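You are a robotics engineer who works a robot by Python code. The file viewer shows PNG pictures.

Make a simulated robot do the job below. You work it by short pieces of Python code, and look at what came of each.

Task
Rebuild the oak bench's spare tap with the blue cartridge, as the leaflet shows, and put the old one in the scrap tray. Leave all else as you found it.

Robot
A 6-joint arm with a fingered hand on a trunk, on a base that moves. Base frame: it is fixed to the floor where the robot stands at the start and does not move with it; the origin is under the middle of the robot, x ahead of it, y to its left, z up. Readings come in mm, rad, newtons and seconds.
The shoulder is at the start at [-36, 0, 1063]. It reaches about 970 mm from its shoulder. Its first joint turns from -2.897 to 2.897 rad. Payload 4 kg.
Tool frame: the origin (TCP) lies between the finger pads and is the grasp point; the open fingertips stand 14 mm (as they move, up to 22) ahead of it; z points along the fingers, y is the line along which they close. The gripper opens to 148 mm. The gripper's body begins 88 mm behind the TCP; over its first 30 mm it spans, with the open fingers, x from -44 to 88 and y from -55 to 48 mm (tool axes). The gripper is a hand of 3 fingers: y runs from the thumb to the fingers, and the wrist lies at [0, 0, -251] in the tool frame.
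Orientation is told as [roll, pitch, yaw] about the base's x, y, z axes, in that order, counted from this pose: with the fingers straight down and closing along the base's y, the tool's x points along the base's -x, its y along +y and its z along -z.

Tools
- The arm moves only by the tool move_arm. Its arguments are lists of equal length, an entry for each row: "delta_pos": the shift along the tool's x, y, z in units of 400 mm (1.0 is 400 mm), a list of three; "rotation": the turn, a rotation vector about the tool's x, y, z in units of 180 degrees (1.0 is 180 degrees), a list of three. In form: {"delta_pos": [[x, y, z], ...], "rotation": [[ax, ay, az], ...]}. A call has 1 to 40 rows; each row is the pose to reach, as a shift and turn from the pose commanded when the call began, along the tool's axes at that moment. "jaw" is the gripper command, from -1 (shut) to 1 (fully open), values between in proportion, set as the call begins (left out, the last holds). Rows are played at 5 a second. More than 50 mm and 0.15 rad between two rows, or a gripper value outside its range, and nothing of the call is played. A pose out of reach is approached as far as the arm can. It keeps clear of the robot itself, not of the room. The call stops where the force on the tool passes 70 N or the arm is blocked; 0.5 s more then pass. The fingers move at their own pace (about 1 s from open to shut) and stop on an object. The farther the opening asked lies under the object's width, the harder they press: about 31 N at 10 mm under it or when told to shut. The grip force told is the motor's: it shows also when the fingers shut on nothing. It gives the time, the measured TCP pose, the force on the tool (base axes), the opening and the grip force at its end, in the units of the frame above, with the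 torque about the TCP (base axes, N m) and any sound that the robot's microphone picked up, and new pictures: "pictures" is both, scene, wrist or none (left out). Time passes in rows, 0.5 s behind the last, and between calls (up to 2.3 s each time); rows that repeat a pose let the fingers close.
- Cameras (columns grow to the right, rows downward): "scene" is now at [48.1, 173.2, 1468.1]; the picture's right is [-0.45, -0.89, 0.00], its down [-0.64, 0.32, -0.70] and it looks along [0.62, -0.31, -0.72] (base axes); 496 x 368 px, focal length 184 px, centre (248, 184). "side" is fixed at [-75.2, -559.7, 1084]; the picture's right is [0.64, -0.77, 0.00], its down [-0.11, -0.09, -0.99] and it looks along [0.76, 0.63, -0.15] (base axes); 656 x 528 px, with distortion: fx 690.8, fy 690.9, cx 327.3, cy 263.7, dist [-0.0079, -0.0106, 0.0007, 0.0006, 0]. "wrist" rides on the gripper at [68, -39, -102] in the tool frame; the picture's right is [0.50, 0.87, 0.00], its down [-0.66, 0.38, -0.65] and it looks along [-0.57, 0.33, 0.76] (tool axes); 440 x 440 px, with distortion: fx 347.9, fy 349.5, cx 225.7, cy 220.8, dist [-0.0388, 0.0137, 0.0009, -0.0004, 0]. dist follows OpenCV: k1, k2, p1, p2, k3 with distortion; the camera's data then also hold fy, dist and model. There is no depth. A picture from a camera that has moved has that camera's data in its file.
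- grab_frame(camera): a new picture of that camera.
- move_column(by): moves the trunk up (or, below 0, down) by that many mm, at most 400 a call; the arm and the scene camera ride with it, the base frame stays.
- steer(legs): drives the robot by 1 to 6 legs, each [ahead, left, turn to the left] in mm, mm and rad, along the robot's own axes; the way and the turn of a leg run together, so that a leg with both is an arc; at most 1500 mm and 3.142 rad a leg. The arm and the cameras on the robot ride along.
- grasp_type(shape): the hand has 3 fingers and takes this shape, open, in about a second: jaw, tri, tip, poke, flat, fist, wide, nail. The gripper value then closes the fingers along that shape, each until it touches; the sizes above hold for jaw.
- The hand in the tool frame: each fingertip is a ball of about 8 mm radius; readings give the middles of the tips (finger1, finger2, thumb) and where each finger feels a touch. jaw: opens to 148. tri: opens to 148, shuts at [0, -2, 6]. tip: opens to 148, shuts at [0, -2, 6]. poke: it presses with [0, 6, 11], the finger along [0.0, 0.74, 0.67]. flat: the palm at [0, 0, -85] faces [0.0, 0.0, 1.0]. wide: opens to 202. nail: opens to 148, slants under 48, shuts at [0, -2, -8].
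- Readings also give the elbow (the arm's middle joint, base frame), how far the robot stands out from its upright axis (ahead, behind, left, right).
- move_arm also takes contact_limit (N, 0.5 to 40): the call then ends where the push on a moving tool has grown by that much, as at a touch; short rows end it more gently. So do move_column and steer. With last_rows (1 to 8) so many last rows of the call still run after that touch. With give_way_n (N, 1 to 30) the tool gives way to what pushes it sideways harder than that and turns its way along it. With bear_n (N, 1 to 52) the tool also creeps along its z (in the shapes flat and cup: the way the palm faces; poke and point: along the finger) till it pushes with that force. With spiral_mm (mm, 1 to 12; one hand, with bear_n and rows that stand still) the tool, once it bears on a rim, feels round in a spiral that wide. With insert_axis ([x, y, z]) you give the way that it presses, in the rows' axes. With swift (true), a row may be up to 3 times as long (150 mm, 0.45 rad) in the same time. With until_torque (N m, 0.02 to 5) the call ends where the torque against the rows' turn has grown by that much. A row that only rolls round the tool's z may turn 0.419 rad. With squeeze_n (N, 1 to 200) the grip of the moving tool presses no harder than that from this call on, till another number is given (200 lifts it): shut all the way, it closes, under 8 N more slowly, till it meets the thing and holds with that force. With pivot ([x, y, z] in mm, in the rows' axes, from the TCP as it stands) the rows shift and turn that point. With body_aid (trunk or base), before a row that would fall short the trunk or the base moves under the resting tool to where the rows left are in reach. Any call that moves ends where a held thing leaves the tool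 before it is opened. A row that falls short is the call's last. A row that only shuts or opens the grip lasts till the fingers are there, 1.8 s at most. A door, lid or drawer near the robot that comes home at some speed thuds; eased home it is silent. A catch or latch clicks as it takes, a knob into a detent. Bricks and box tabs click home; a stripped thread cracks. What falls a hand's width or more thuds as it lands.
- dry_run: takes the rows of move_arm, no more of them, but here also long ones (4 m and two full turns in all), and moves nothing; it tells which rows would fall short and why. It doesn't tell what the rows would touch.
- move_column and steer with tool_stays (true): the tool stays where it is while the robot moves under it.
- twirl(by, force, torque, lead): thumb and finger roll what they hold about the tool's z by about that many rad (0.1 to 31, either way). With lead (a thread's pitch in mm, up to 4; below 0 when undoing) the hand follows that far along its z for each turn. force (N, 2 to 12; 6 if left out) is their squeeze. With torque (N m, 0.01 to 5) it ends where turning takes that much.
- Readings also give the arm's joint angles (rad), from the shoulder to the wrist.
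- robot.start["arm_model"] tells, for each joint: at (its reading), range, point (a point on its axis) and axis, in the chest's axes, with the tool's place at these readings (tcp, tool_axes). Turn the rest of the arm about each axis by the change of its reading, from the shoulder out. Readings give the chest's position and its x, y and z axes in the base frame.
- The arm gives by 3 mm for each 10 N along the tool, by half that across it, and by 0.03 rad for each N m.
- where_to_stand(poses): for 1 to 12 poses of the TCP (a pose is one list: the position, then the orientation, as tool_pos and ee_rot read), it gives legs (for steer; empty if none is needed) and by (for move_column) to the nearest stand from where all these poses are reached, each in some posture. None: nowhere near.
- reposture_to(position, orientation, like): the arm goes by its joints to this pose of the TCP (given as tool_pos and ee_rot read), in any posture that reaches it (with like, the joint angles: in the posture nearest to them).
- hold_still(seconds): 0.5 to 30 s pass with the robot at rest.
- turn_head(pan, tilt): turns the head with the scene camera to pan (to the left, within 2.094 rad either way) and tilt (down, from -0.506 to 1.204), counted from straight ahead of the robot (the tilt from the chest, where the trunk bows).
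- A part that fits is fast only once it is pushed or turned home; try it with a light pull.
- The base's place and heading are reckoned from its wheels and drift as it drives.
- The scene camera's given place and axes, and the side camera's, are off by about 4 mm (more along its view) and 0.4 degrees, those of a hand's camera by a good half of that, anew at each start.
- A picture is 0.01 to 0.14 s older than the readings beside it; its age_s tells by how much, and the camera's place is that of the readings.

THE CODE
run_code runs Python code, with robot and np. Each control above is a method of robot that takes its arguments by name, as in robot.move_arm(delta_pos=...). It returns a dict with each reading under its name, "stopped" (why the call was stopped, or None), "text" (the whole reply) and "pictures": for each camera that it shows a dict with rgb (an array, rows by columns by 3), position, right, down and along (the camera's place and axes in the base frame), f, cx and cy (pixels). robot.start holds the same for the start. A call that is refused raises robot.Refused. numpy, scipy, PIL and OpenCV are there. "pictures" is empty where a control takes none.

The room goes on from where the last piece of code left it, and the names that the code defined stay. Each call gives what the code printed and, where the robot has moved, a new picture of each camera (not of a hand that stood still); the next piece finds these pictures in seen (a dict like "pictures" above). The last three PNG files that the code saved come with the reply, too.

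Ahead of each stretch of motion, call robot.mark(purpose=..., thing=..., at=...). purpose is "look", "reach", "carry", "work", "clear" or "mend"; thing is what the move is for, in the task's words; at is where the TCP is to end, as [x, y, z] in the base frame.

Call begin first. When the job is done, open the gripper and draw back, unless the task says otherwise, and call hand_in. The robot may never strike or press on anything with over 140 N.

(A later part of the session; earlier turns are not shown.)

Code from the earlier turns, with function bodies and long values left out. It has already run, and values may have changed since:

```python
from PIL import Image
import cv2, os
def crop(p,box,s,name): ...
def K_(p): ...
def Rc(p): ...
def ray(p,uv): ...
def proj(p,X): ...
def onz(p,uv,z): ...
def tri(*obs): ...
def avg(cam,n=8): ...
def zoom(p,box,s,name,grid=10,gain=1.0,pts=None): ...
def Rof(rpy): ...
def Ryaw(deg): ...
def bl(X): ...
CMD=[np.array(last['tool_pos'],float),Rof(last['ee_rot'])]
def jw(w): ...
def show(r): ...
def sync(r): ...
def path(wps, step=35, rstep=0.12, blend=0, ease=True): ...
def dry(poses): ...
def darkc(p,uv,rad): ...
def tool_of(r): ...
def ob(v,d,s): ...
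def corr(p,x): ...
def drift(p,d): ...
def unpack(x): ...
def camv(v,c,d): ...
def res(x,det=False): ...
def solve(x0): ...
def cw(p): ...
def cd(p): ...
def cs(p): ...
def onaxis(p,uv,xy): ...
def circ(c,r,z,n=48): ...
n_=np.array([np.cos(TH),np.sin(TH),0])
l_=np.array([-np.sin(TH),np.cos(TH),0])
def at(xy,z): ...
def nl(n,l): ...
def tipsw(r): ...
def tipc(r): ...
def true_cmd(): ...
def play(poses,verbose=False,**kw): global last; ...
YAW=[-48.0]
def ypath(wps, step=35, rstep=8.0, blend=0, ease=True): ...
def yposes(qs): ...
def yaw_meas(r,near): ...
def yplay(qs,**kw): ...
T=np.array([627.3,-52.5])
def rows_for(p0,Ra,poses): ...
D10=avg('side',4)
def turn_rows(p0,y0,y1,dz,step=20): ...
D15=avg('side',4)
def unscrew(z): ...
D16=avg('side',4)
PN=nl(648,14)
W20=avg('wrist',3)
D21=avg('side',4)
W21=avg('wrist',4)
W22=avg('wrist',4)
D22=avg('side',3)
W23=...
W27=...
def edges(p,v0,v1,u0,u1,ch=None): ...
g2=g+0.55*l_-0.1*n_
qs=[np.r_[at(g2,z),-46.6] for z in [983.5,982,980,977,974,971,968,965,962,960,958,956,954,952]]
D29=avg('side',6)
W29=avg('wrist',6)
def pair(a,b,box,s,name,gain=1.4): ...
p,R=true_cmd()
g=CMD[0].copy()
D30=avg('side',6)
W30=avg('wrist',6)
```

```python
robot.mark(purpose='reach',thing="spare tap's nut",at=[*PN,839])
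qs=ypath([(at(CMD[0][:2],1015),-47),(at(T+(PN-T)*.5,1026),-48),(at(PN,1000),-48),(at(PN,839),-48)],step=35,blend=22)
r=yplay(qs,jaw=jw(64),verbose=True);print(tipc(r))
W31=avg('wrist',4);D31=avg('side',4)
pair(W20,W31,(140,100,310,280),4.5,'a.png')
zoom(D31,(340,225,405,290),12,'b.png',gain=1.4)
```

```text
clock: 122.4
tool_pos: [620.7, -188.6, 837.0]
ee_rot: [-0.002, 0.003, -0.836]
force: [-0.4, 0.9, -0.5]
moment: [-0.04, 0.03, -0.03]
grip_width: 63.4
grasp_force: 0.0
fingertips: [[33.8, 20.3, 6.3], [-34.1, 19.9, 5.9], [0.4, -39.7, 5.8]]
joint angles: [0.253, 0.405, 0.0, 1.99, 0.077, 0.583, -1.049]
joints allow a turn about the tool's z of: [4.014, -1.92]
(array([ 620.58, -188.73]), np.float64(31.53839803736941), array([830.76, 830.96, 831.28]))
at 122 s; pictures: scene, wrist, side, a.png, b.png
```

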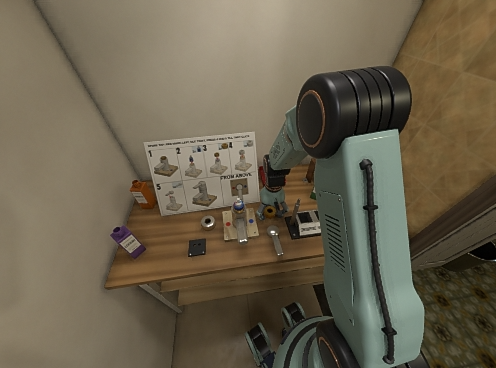

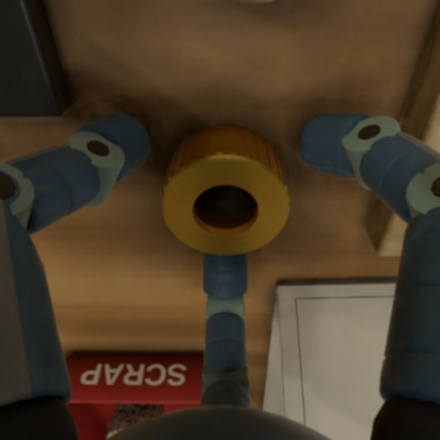

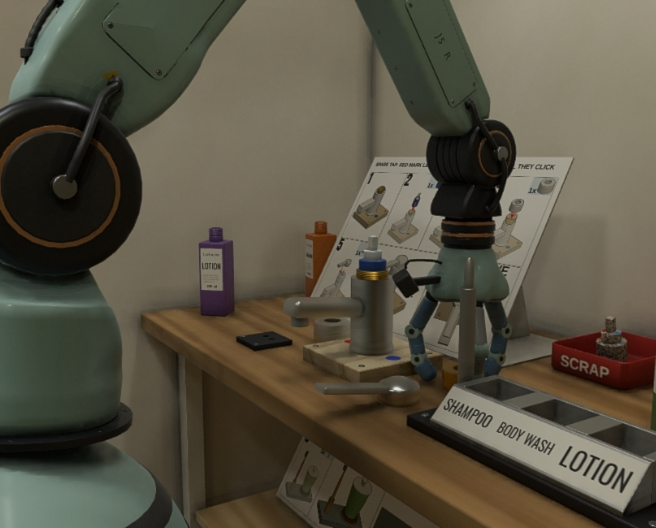

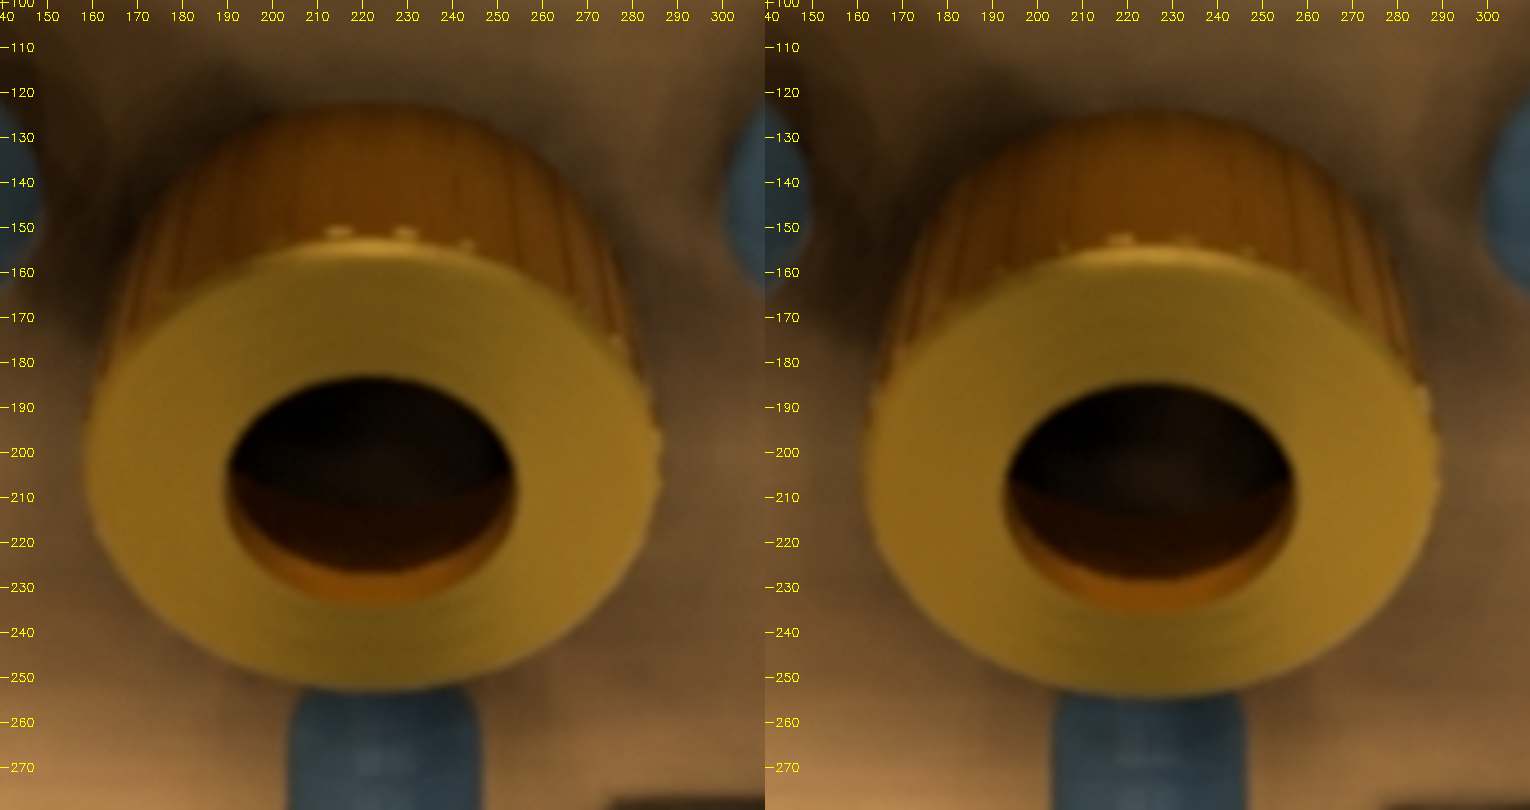

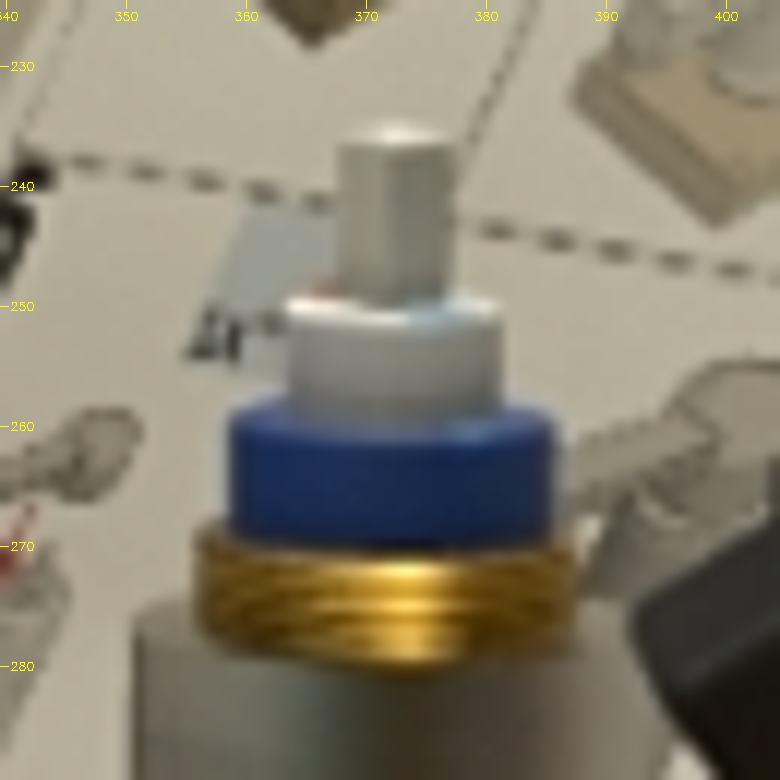

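```python
g=CMD[0].copy()
r=yplay([np.r_[g,-48]]*5,jaw=-1);print(r.get('touch'),tipc(r))
if len(r.get('touch',[]))==3:
    robot.mark(purpose='carry',thing="spare tap's nut",at=[*T,961])
    qs=ypath([(at(PN,945),-48),(at(PN,1010),-10),(at(PN+(T-PN)*.6,1028),35),(at(T,1024),62),(at(T,1000),74),(at(T,977),74)],step=33,rstep=8.2,blend=20)
    r=yplay(qs,verbose=True);print(tipc(r));R_W32=dict(r)
    D32=avg('side',6);W32=avg('wrist',6)
    zoom(D32,(330,205,420,300),10,'a.png',gain=1.5)
    zoom(W32,(140,70,310,280),5,'b.png',gain=1.4)
```

```text
stopped: None | t 124.1 pos [620.9, -188.7, 837.0] rot [-0.002, 0.003, -0.836] F [-0.2, -0.4, -0.4] M [0.0, -0.02, -0.01] w 43.3 g 31.1
[[20.0, 11.8, 5.7], [-19.6, 10.6, 4.5], [1.1, -23.6, 4.7]] (array([ 620.6 , -187.33]), np.float64(19.84152585413819), array([832.35, 831.9 , 831.65]))
clock: 128.7
tool_pos: [627.6, -51.6, 977.8]
ee_rot: [0.0, 0.0, 1.291]
force: [-0.5, -0.2, -1.3]
moment: [0.01, 0.03, 0.03]
grip_width: 43.3
grasp_force: 30.7
fingertips: [[25.1, 15.0, 4.7], [-23.2, 14.1, 5.0], [-0.2, -27.1, 5.4]]
touch: [[22.0, 13.1, 5.2], [-18.9, 11.8, 4.6], [1.5, -23.0, 5.1]]
joint angles: [-0.058, 0.14, 0.0, 1.908, -0.01, 0.92, -2.796]
joints allow a turn about the tool's z of: [5.76, -0.175]
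(array([626.59, -52.57]), np.float64(19.841526183120116), array([973.1, 972.8, 972.4]))
at 129 s; pictures: scene, wrist, side, a.png, b.png
```

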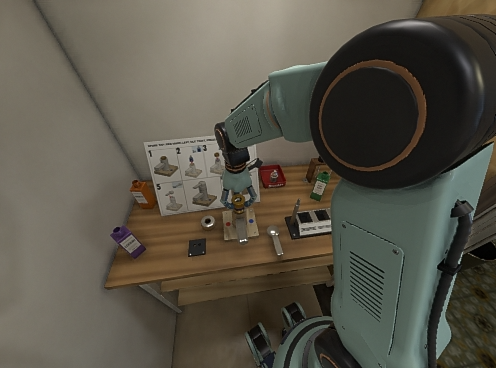

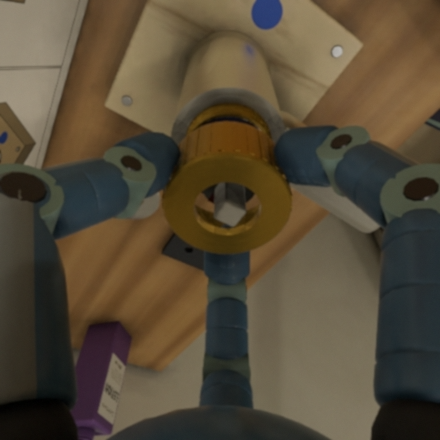

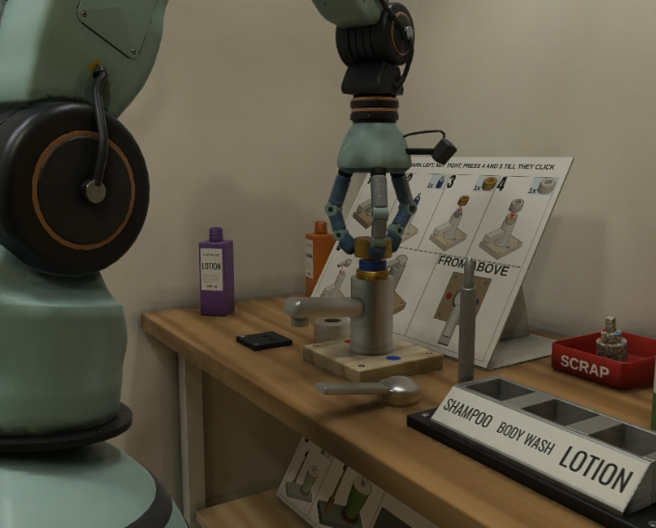

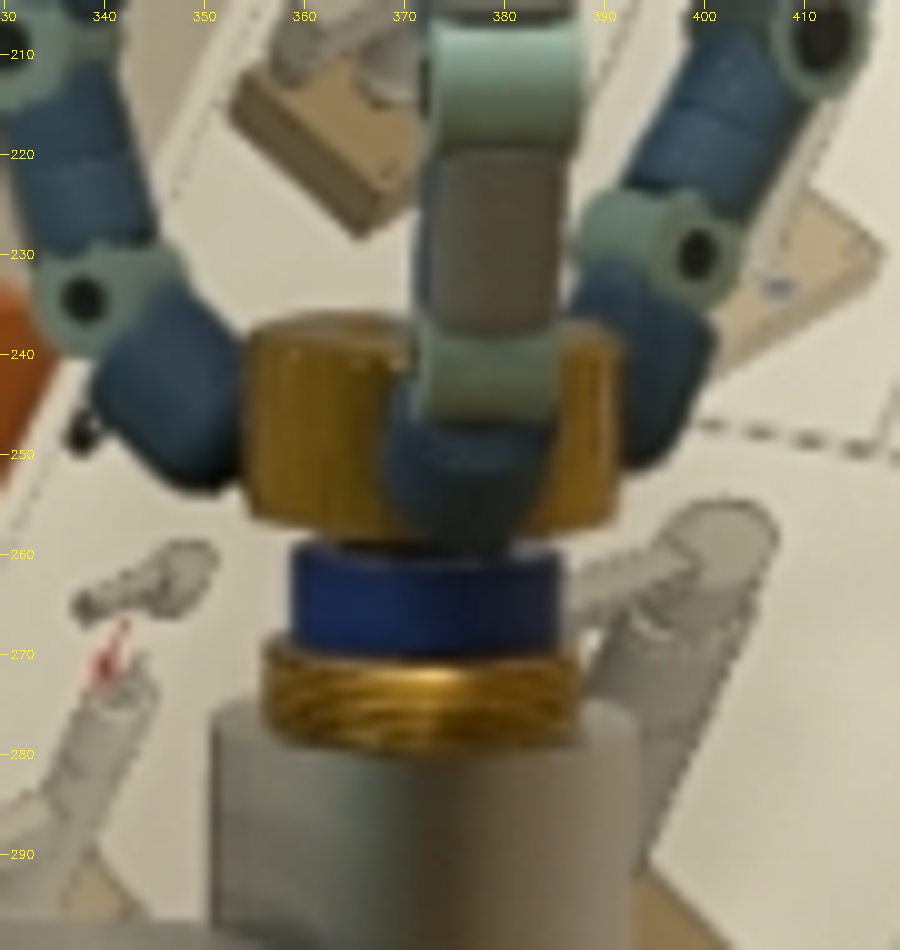

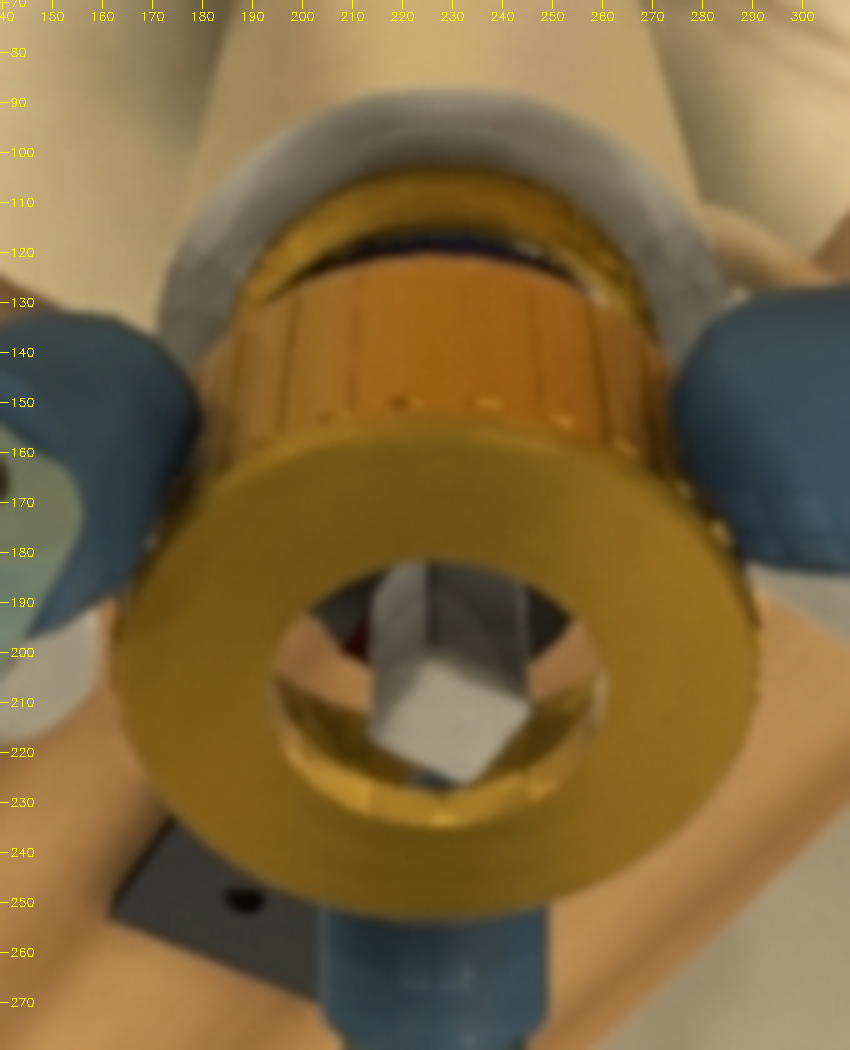

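```python
TN=T+[-.8,.2]
qs=[np.r_[at(TN,z),74] for z in [975,972,969,966,964,962,960,958,956,954,952]]
r=yplay(qs,contact_limit=4,verbose=True)
D33=avg('side',6);W33=avg('wrist',6)
pair(D16,D33,(335,225,405,295),11,'a.png')
zoom(W33,(140,70,310,280),5,'b.png',gain=1.4)
```

```text
clock: 131.0
tool_pos: [627.7, -52.2, 960.0]
ee_rot: [0.001, 0.001, 1.288]
force: [-0.2, -0.9, 1.1]
moment: [0.0, 0.01, 0.04]
grip_width: 43.3
grasp_force: 30.7
fingertips: [[25.1, 15.0, 4.7], [-23.2, 14.1, 5.0], [-0.2, -27.1, 5.4]]
touch: [[21.4, 11.8, 5.0], [-19.5, 11.8, 4.2], [1.0, -24.1, 5.3]]
joint angles: [-0.056, 0.164, 0.0, 1.927, -0.01, 0.878, -2.796]
joints allow a turn about the tool's z of: [5.76, -0.175]
stopped in row 9: the force on the tool changed by as much as was asked; the commanded pose now lies on the row's line, as far along as the tool got
at 131 s; pictures: scene, wrist, side, a.png, b.png
```

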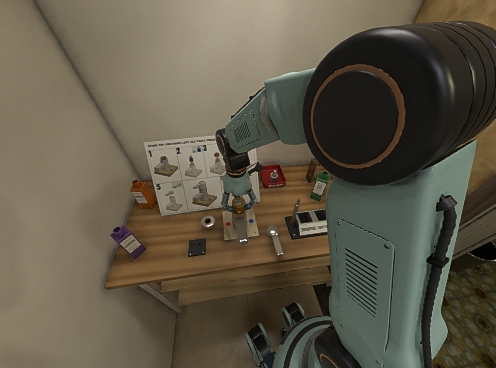

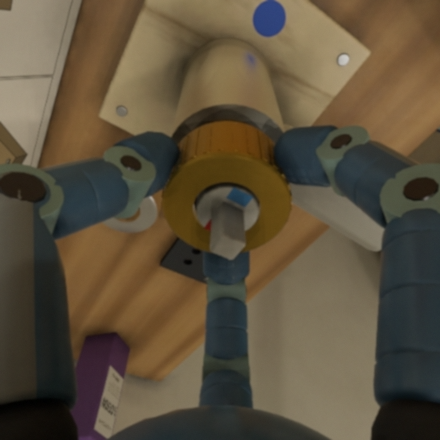

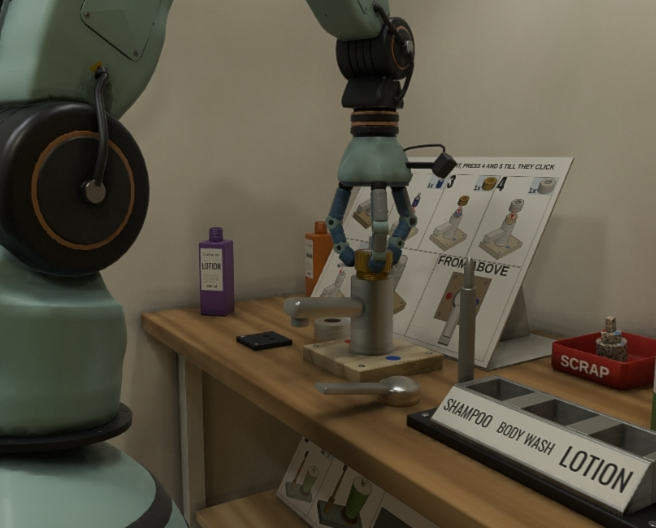

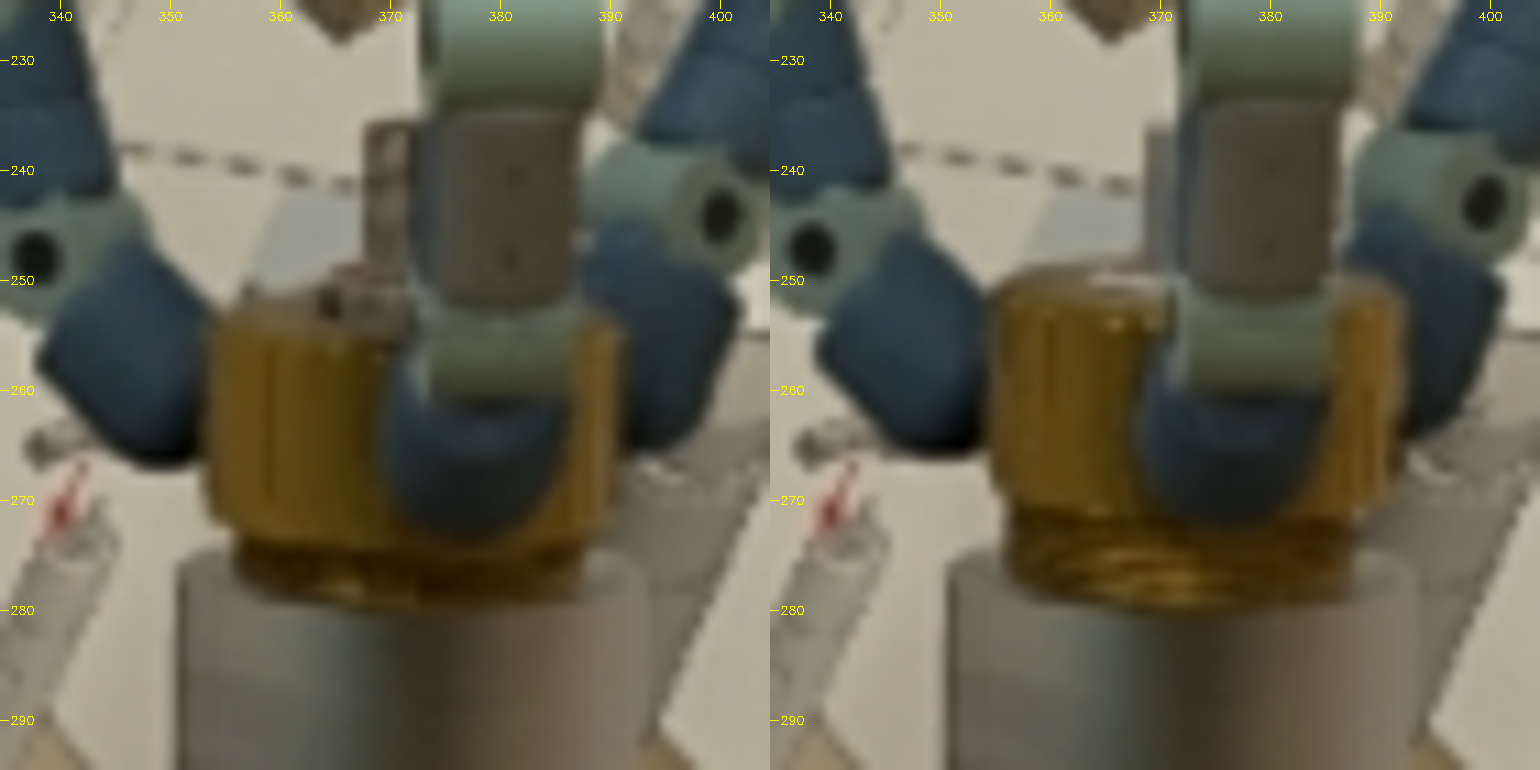

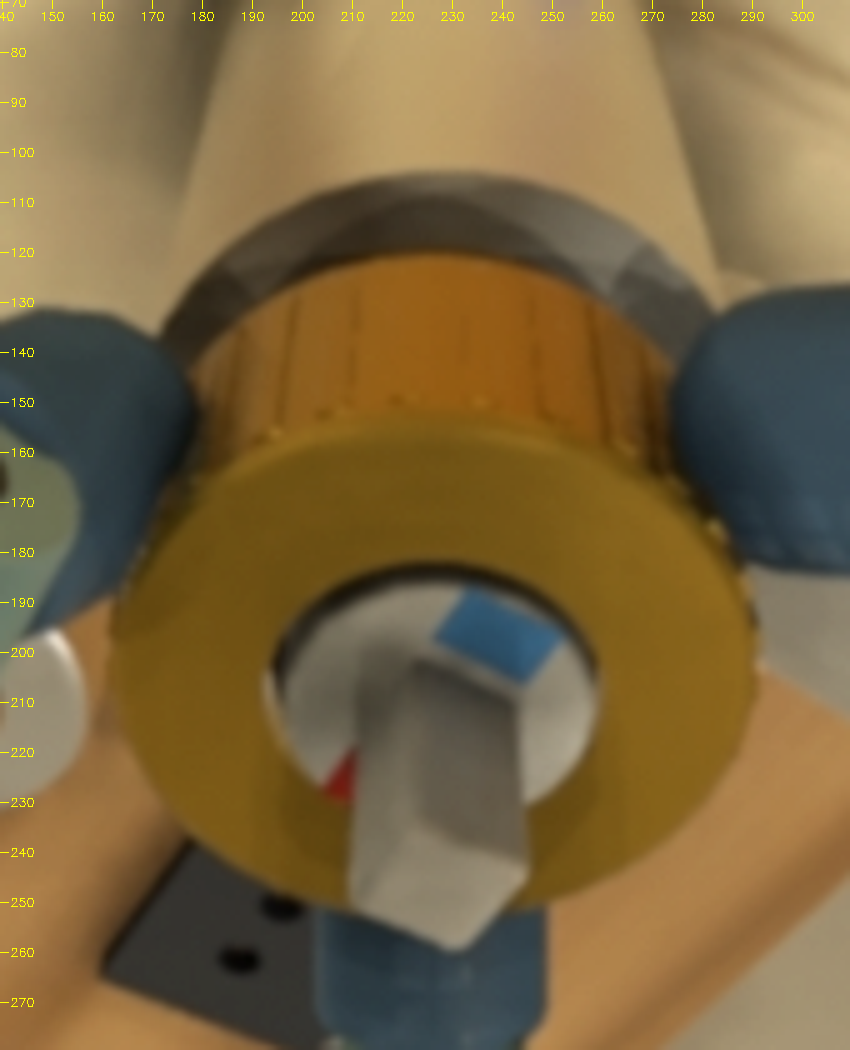

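```python
p,R=true_cmd();print(p,CMD[0]);CMD[0][2]=p[2]
TN2=TN+[-1.3,.8];z=p[2]
qs=[np.r_[at((TN+TN2)/2,z),74],np.r_[at(TN2,z-.3),74]]+[np.r_[at(TN2,z-d),74] for d in (1.2,2.4,3.6,4.8,6)]
r=yplay(qs,contact_limit=5,verbose=True)
D34=avg('side',6);W34=avg('wrist',6)
pair(D16,D34,(335,225,405,295),11,'a.png')
zoom(W34,(140,70,310,280),5,'b.png',gain=1.4)
```

```text
[626.47 -52.75 960.72] [626.5 -52.3 960. ]
clock: 133.0
tool_pos: [625.5, -51.7, 957.8]
ee_rot: [-0.002, -0.001, 1.29]
force: [1.6, 0.1, 1.3]
moment: [-0.02, -0.02, 0.01]
grip_width: 43.3
grasp_force: 31.6
fingertips: [[25.7, 13.8, 4.7], [-23.2, 14.1, 5.0], [-0.2, -27.1, 5.4]]
touch: [[22.1, 12.4, 4.6], [-19.0, 10.9, 4.3], [0.8, -24.4, 5.3]]
joint angles: [-0.061, 0.164, 0.0, 1.936, -0.014, 0.867, -2.791]
joints allow a turn about the tool's z of: [5.76, -0.175]
stopped in row 7: the force on the tool changed by as much as was asked; the commanded pose now lies on the row's line, as far along as the tool got
at 133 s; pictures: scene, wrist, side, a.png, b.png
```

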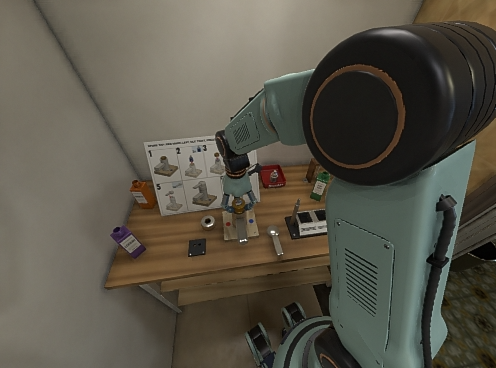

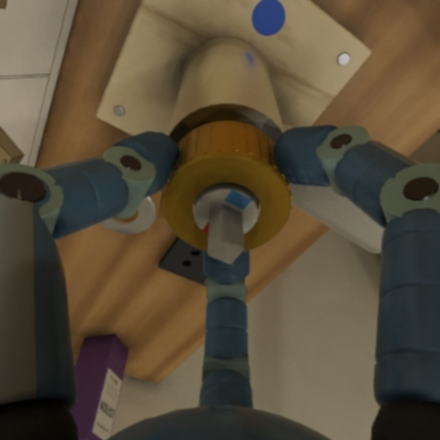

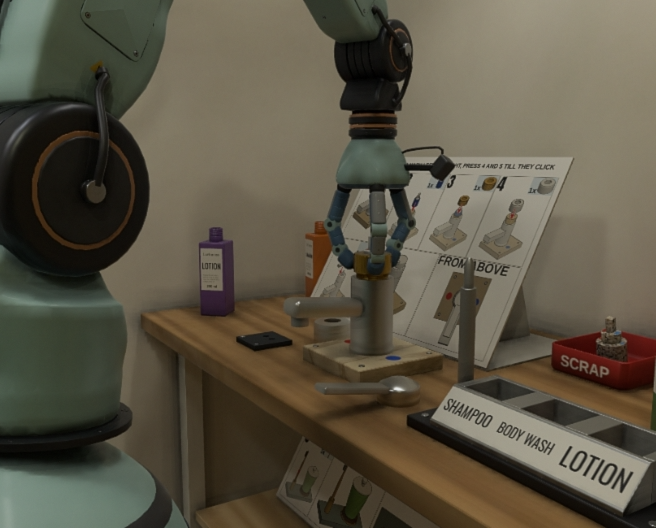

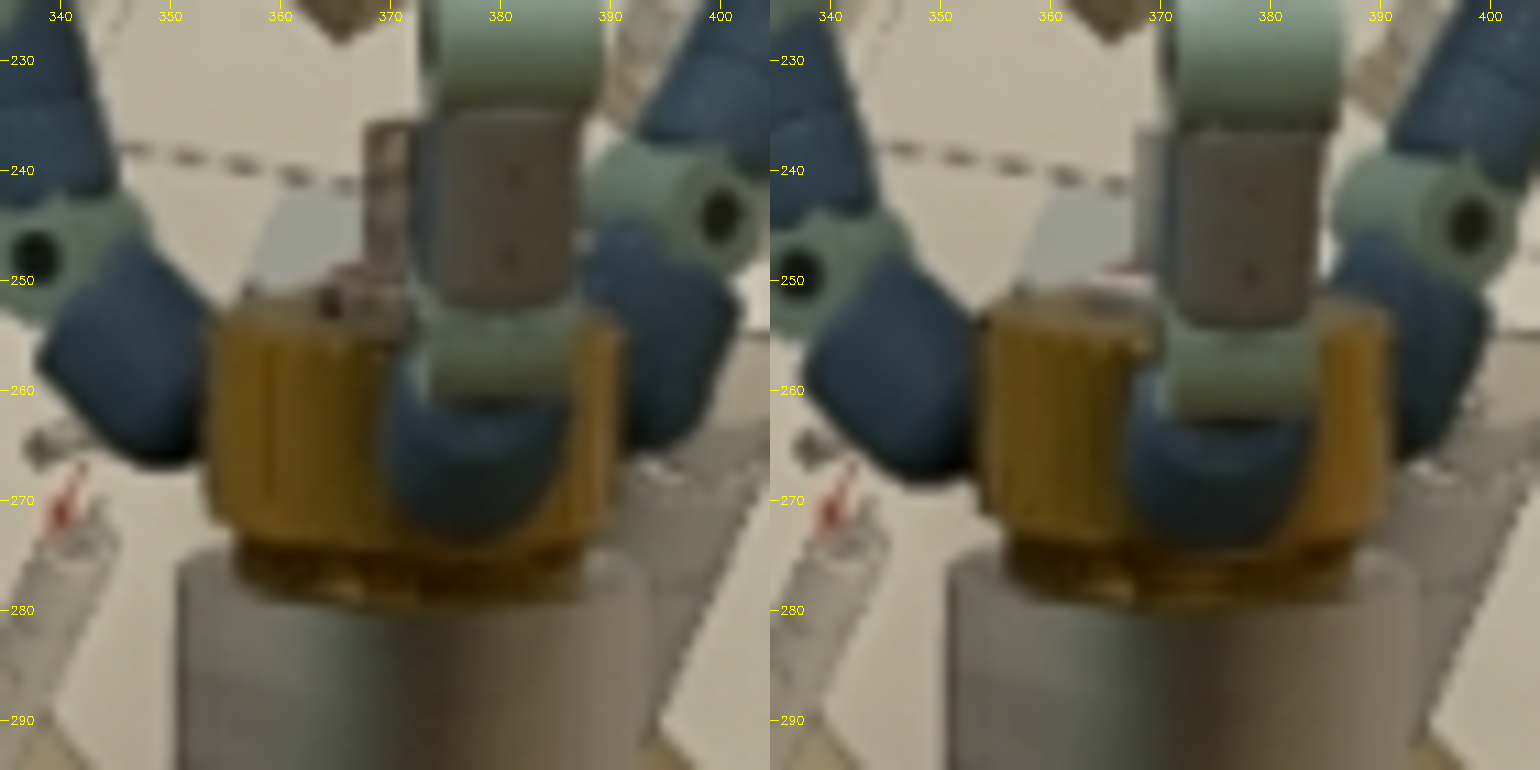

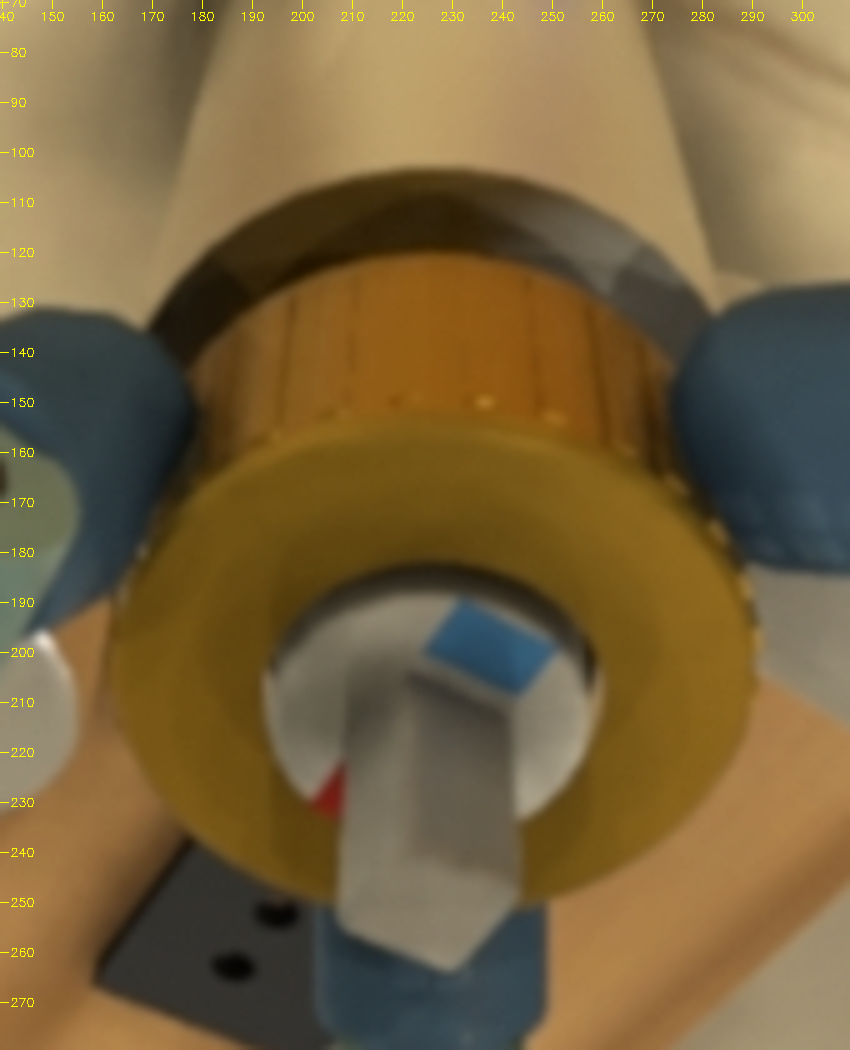

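```python
p,R=true_cmd();print(p,CMD[0]);CMD[0][2]=p[2]
robot.mark(purpose='work',thing="spare tap's nut",at=[*T,955])
z=p[2]
ang=[4,10,18,26,40,58]+list(np.linspace(78,298,12))+[314,322]
qs=[]
for i,a in enumerate(ang):
    s=min(1,(i+1)/9)
    qs.append(np.r_[TN2+(T-TN2)*s,z-min(1.2,.5*(i+1))-a/360*1.5,74-a])
r=yplay(qs,until_torque=0.5,verbose=True)
D35=avg('side',6)
pair(D15,D35,(335,225,405,295),11,'a.png')
```

```text
[625.09 -51.7  958.16] [625.2 -51.5 957.8]
clock: 137.3
tool_pos: [626.4, -52.3, 956.2]
ee_rot: [0.002, -0.006, 1.952]
force: [-4.2, 1.9, 2.9]
moment: [0.05, -0.05, 0.05]
grip_width: 43.0
grasp_force: 30.7
fingertips: [[24.3, 15.2, 3.8], [-23.2, 14.1, 5.0], [-0.2, -27.1, 5.4]]
touch: [[20.6, 12.0, 4.2], [-20.1, 10.7, 4.3], [1.1, -24.4, 4.8]]
joint angles: [-0.056, 0.169, 0.0, 1.932, -0.005, 0.869, 2.82]
joints allow a turn about the tool's z of: [0.175, -5.76]
at 137 s; pictures: scene, wrist, side, a.png
```

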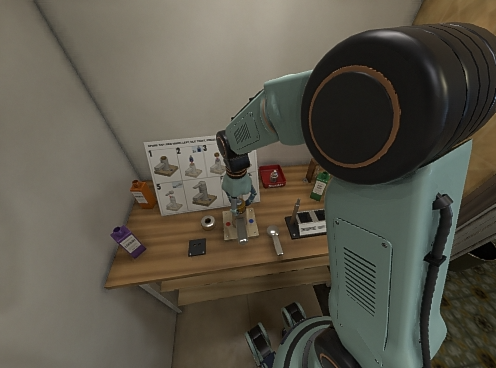

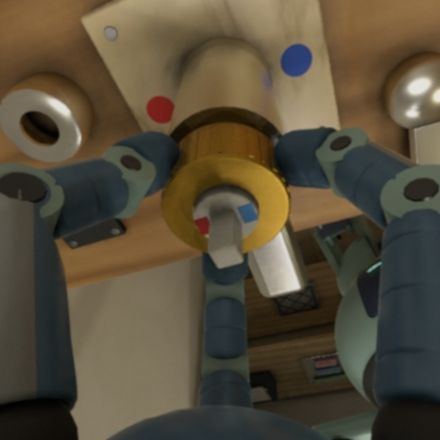

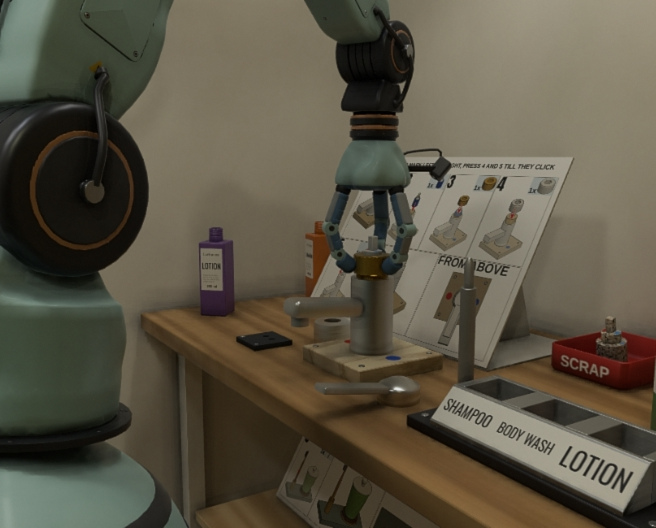

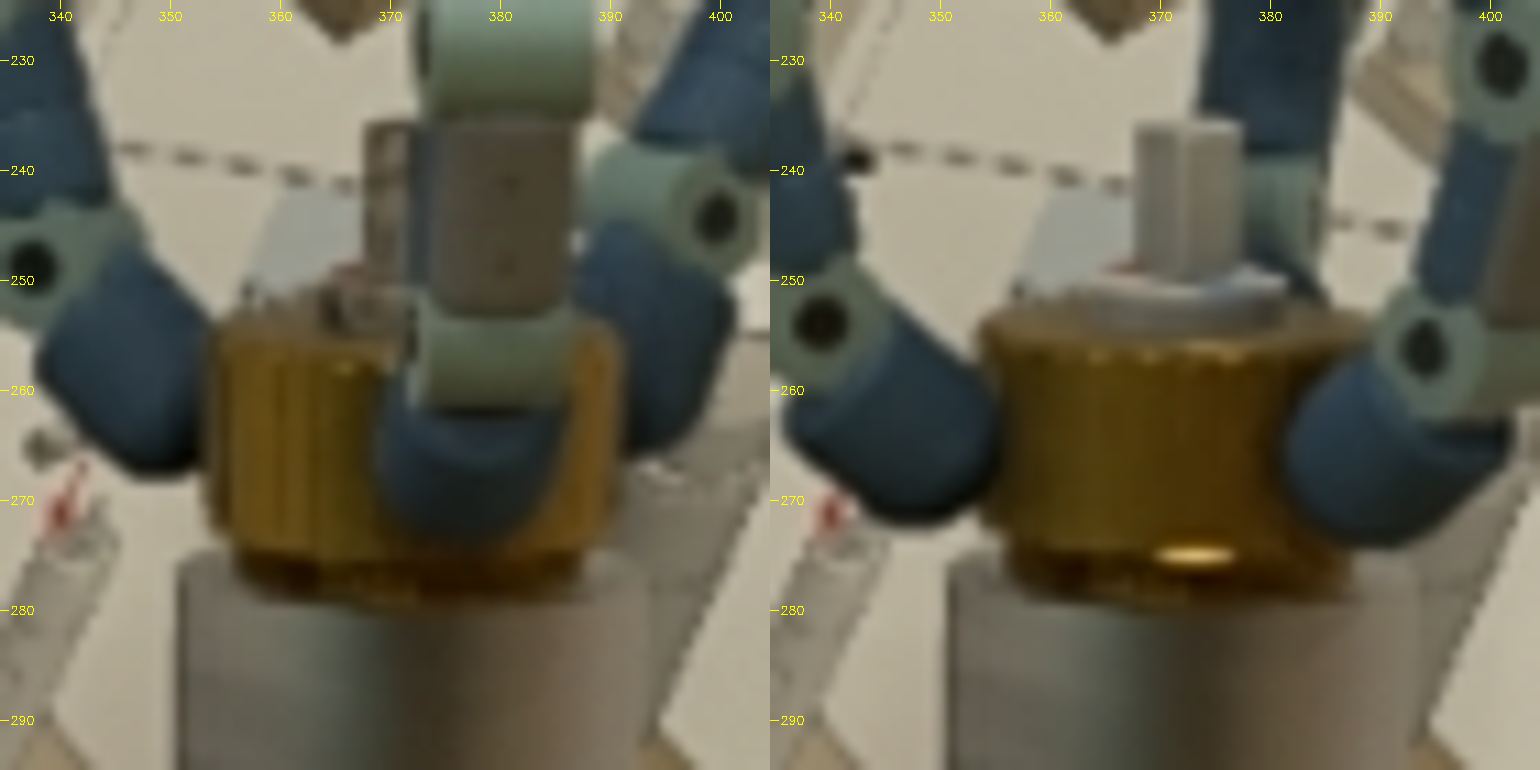

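```python
def screw(z,yend=-248,tq=0.4,step=21):
    g=at(T,z)
    qs=[np.r_[(CMD[0]+g)/2,YAW[0]],np.r_[g,YAW[0]]]+turn_rows(g,YAW[0],74,0,step=23)
    r=yplay(qs,jaw=jw(62))
    r=yplay([np.r_[g,YAW[0]]]*4,jaw=-1); print(r.get('touch'))
    qs=turn_rows(g,YAW[0],yend,-1.5*abs(74-yend)/360-.5,step=step)
    return yplay(qs,until_torque=tq,verbose=True)
r=screw(958)
D36=avg('side',6)
if r['stopped'] is None:
    r=screw(957)
D37=avg('side',6)
pair(D36,D37,(335,225,405,295),11,'a.png')
```

```text
stopped: None | t 141.2 pos [628.0, -53.9, 957.5] rot [0.002, 0.001, 1.293] F [-0.6, -0.6, 1.0] M [0.0, -0.01, -0.02] w 62.0 g 0.0
stopped: None | t 143.2 pos [627.9, -53.3, 957.7] rot [0.003, 0.001, 1.289] F [2.8, -0.9, 0.2] M [0.01, 0.02, 0.05] w 41.4 g 31.0
[[20.5, 12.2, 5.0], [-21.0, 11.4, 4.8], [-0.4, -22.1, 5.3]]
clock: 147.0
tool_pos: [627.8, -53.5, 955.4]
ee_rot: [0.005, 0.0, 1.956]
force: [1.2, 3.0, -0.3]
moment: [0.01, 0.02, 0.05]
grip_width: 41.4
grasp_force: 31.1
fingertips: [[25.1, 14.0, 5.7], [-25.1, 14.1, 5.1], [-0.6, -25.5, 4.9]]
touch: [[20.6, 12.9, 5.1], [-21.2, 12.0, 4.7], [0.3, -21.7, 4.4]]
joint angles: [-0.058, 0.173, 0.0, 1.929, -0.016, 0.869, 2.824]
joints allow a turn about the tool's z of: [0.175, -5.76]
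stopped: None | t 151.8 pos [626.4, -51.5, 957.2] rot [0.005, 0.002, 1.297] F [0.6, -0.2, 0.2] M [-0.04, 0.02, 0.01] w 63.2 g 0.0
stopped: None | t 154.2 pos [627.1, -52.6, 957.4] rot [0.007, 0.004, 1.292] F [-0.7, 0.0, 0.3] M [-0.02, 0.01, -0.03] w 43.8 g 30.9
[[21.1, 11.6, 5.2], [-20.2, 11.3, 4.4], [0.4, -22.4, 5.6]]
clock: 158.0
tool_pos: [627.2, -52.1, 955.4]
ee_rot: [0.004, -0.002, 1.955]
force: [-1.3, 2.7, -0.1]
moment: [-0.06, 0.03, 0.05]
grip_width: 43.3
grasp_force: 30.7
fingertips: [[25.0, 13.2, 4.9], [-24.5, 14.3, 5.4], [-0.5, -26.8, 4.8]]
touch: [[20.6, 12.3, 4.3], [-20.4, 12.0, 5.6], [0.6, -22.5, 5.0]]
joint angles: [-0.058, 0.173, 0.0, 1.932, -0.01, 0.867, 2.822]
joints allow a turn about the tool's z of: [0.175, -5.76]
at 158 s; pictures: scene, wrist, side, a.png
```

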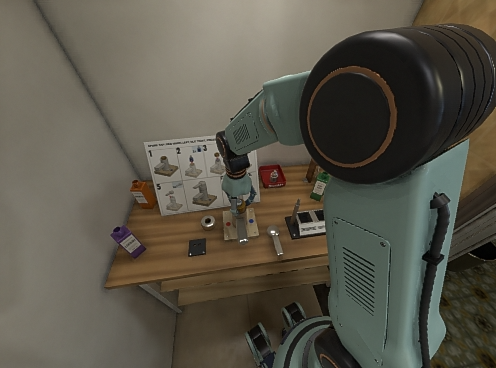

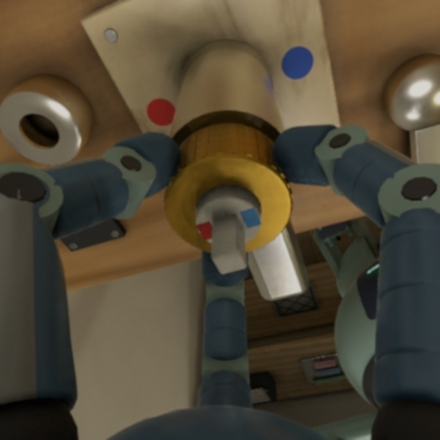

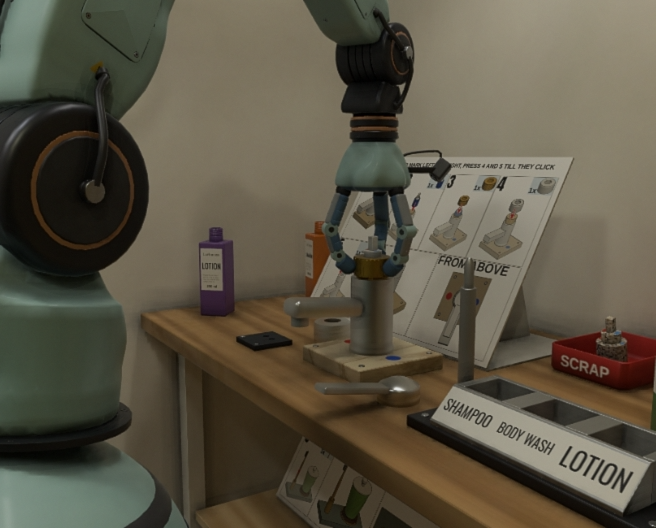

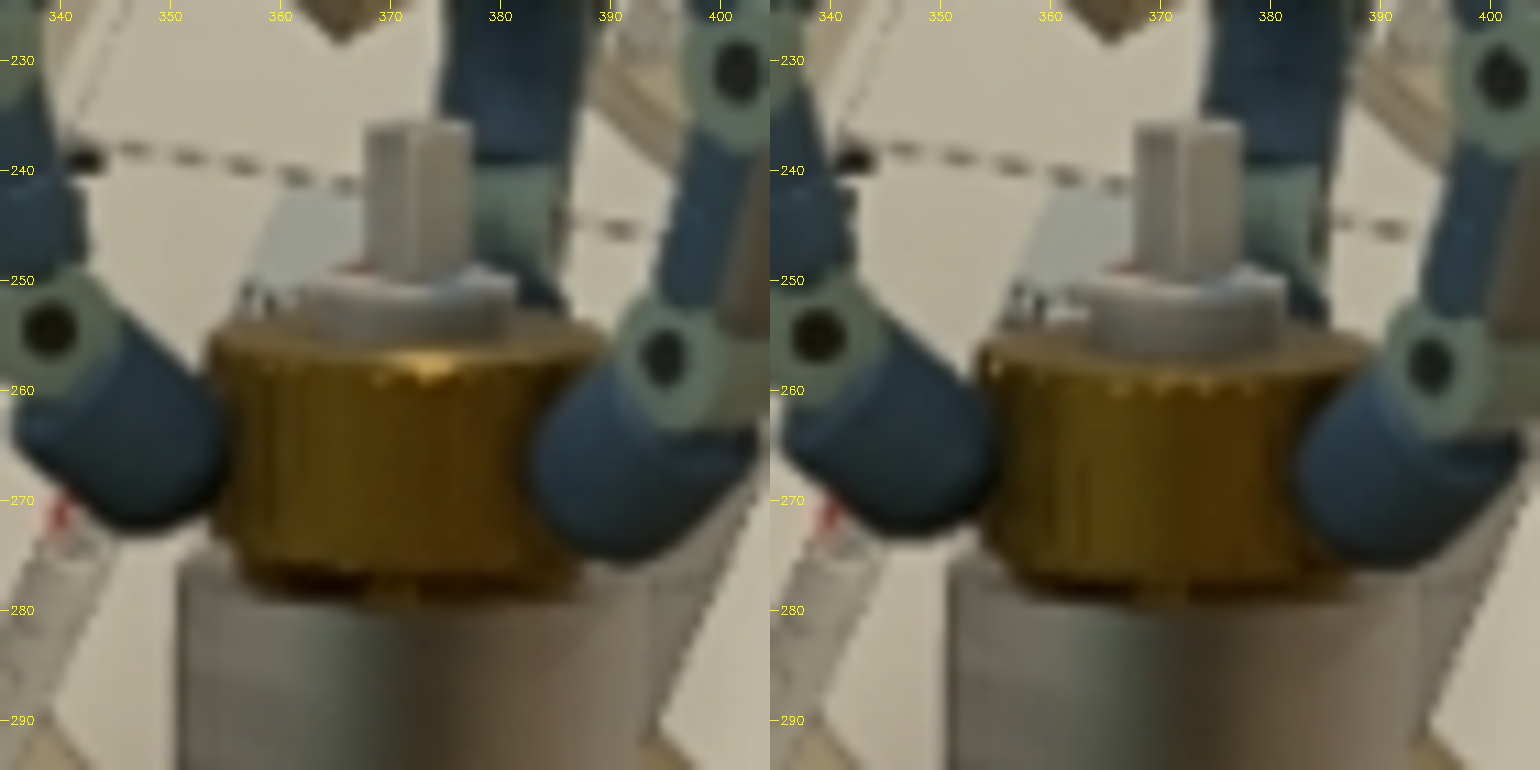

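```python
g=at(T,956.5)
qs=[np.r_[(CMD[0]+g)/2,YAW[0]],np.r_[g,YAW[0]]]+turn_rows(g,YAW[0],74,0,step=23)
r=yplay(qs,jaw=jw(62))
r=yplay([np.r_[g,YAW[0]]]*4,jaw=-1); print(r.get('touch'))
W38=avg('wrist',4)
ang=[6,18,32,46,58,68,76]+list(range(82,202,5))
qs=[np.r_[g-[0,0,a/360*1.5],74-a] for a in ang]
r=yplay(qs,until_torque=0.6,verbose=True);print(YAW)
D39=avg('side',6);W39=avg('wrist',4)
pair(D10,D39,(335,225,405,295),11,'a.png')
pair(W38,W39,(140,100,310,280),4.5,'b.png')
```

```text
stopped: None | t 163.4 pos [626.8, -53.8, 957.0] rot [0.003, 0.002, 1.29] F [-0.4, -0.3, -0.7] M [0.01, 0.02, -0.02] w 61.3 g 0.1
stopped: None | t 165.8 pos [627.4, -52.3, 955.6] rot [0.003, 0.002, 1.288] F [1.2, -0.9, 0.2] M [-0.01, 0.03, -0.02] w 43.7 g 30.5
[[20.9, 12.2, 4.9], [-20.7, 11.9, 4.8], [0.7, -22.7, 5.1]]
clock: 172.5
tool_pos: [626.0, -52.8, 954.8]
ee_rot: [-0.006, -0.002, -1.675]
force: [-1.5, 1.0, 0.7]
moment: [-0.01, 0.02, 0.47]
grip_width: 43.8
grasp_force: 31.2
fingertips: [[26.1, 11.6, 4.7], [-23.6, 14.6, 4.8], [0.7, -27.5, 4.6]]
touch: [[21.1, 9.9, 5.5], [-19.9, 11.6, 5.9], [0.1, -22.9, 5.0]]
joint angles: [-0.056, 0.171, 0.0, 1.936, -0.014, 0.866, 0.169]
joints allow a turn about the tool's z of: [2.793, -3.142]
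stopped in row 27: the torque grew by the amount asked; the commanded pose is now the measured one
[np.float64(-95.97043068441289)]
at 172 s; pictures: scene, wrist, side, a.png, b.png
```

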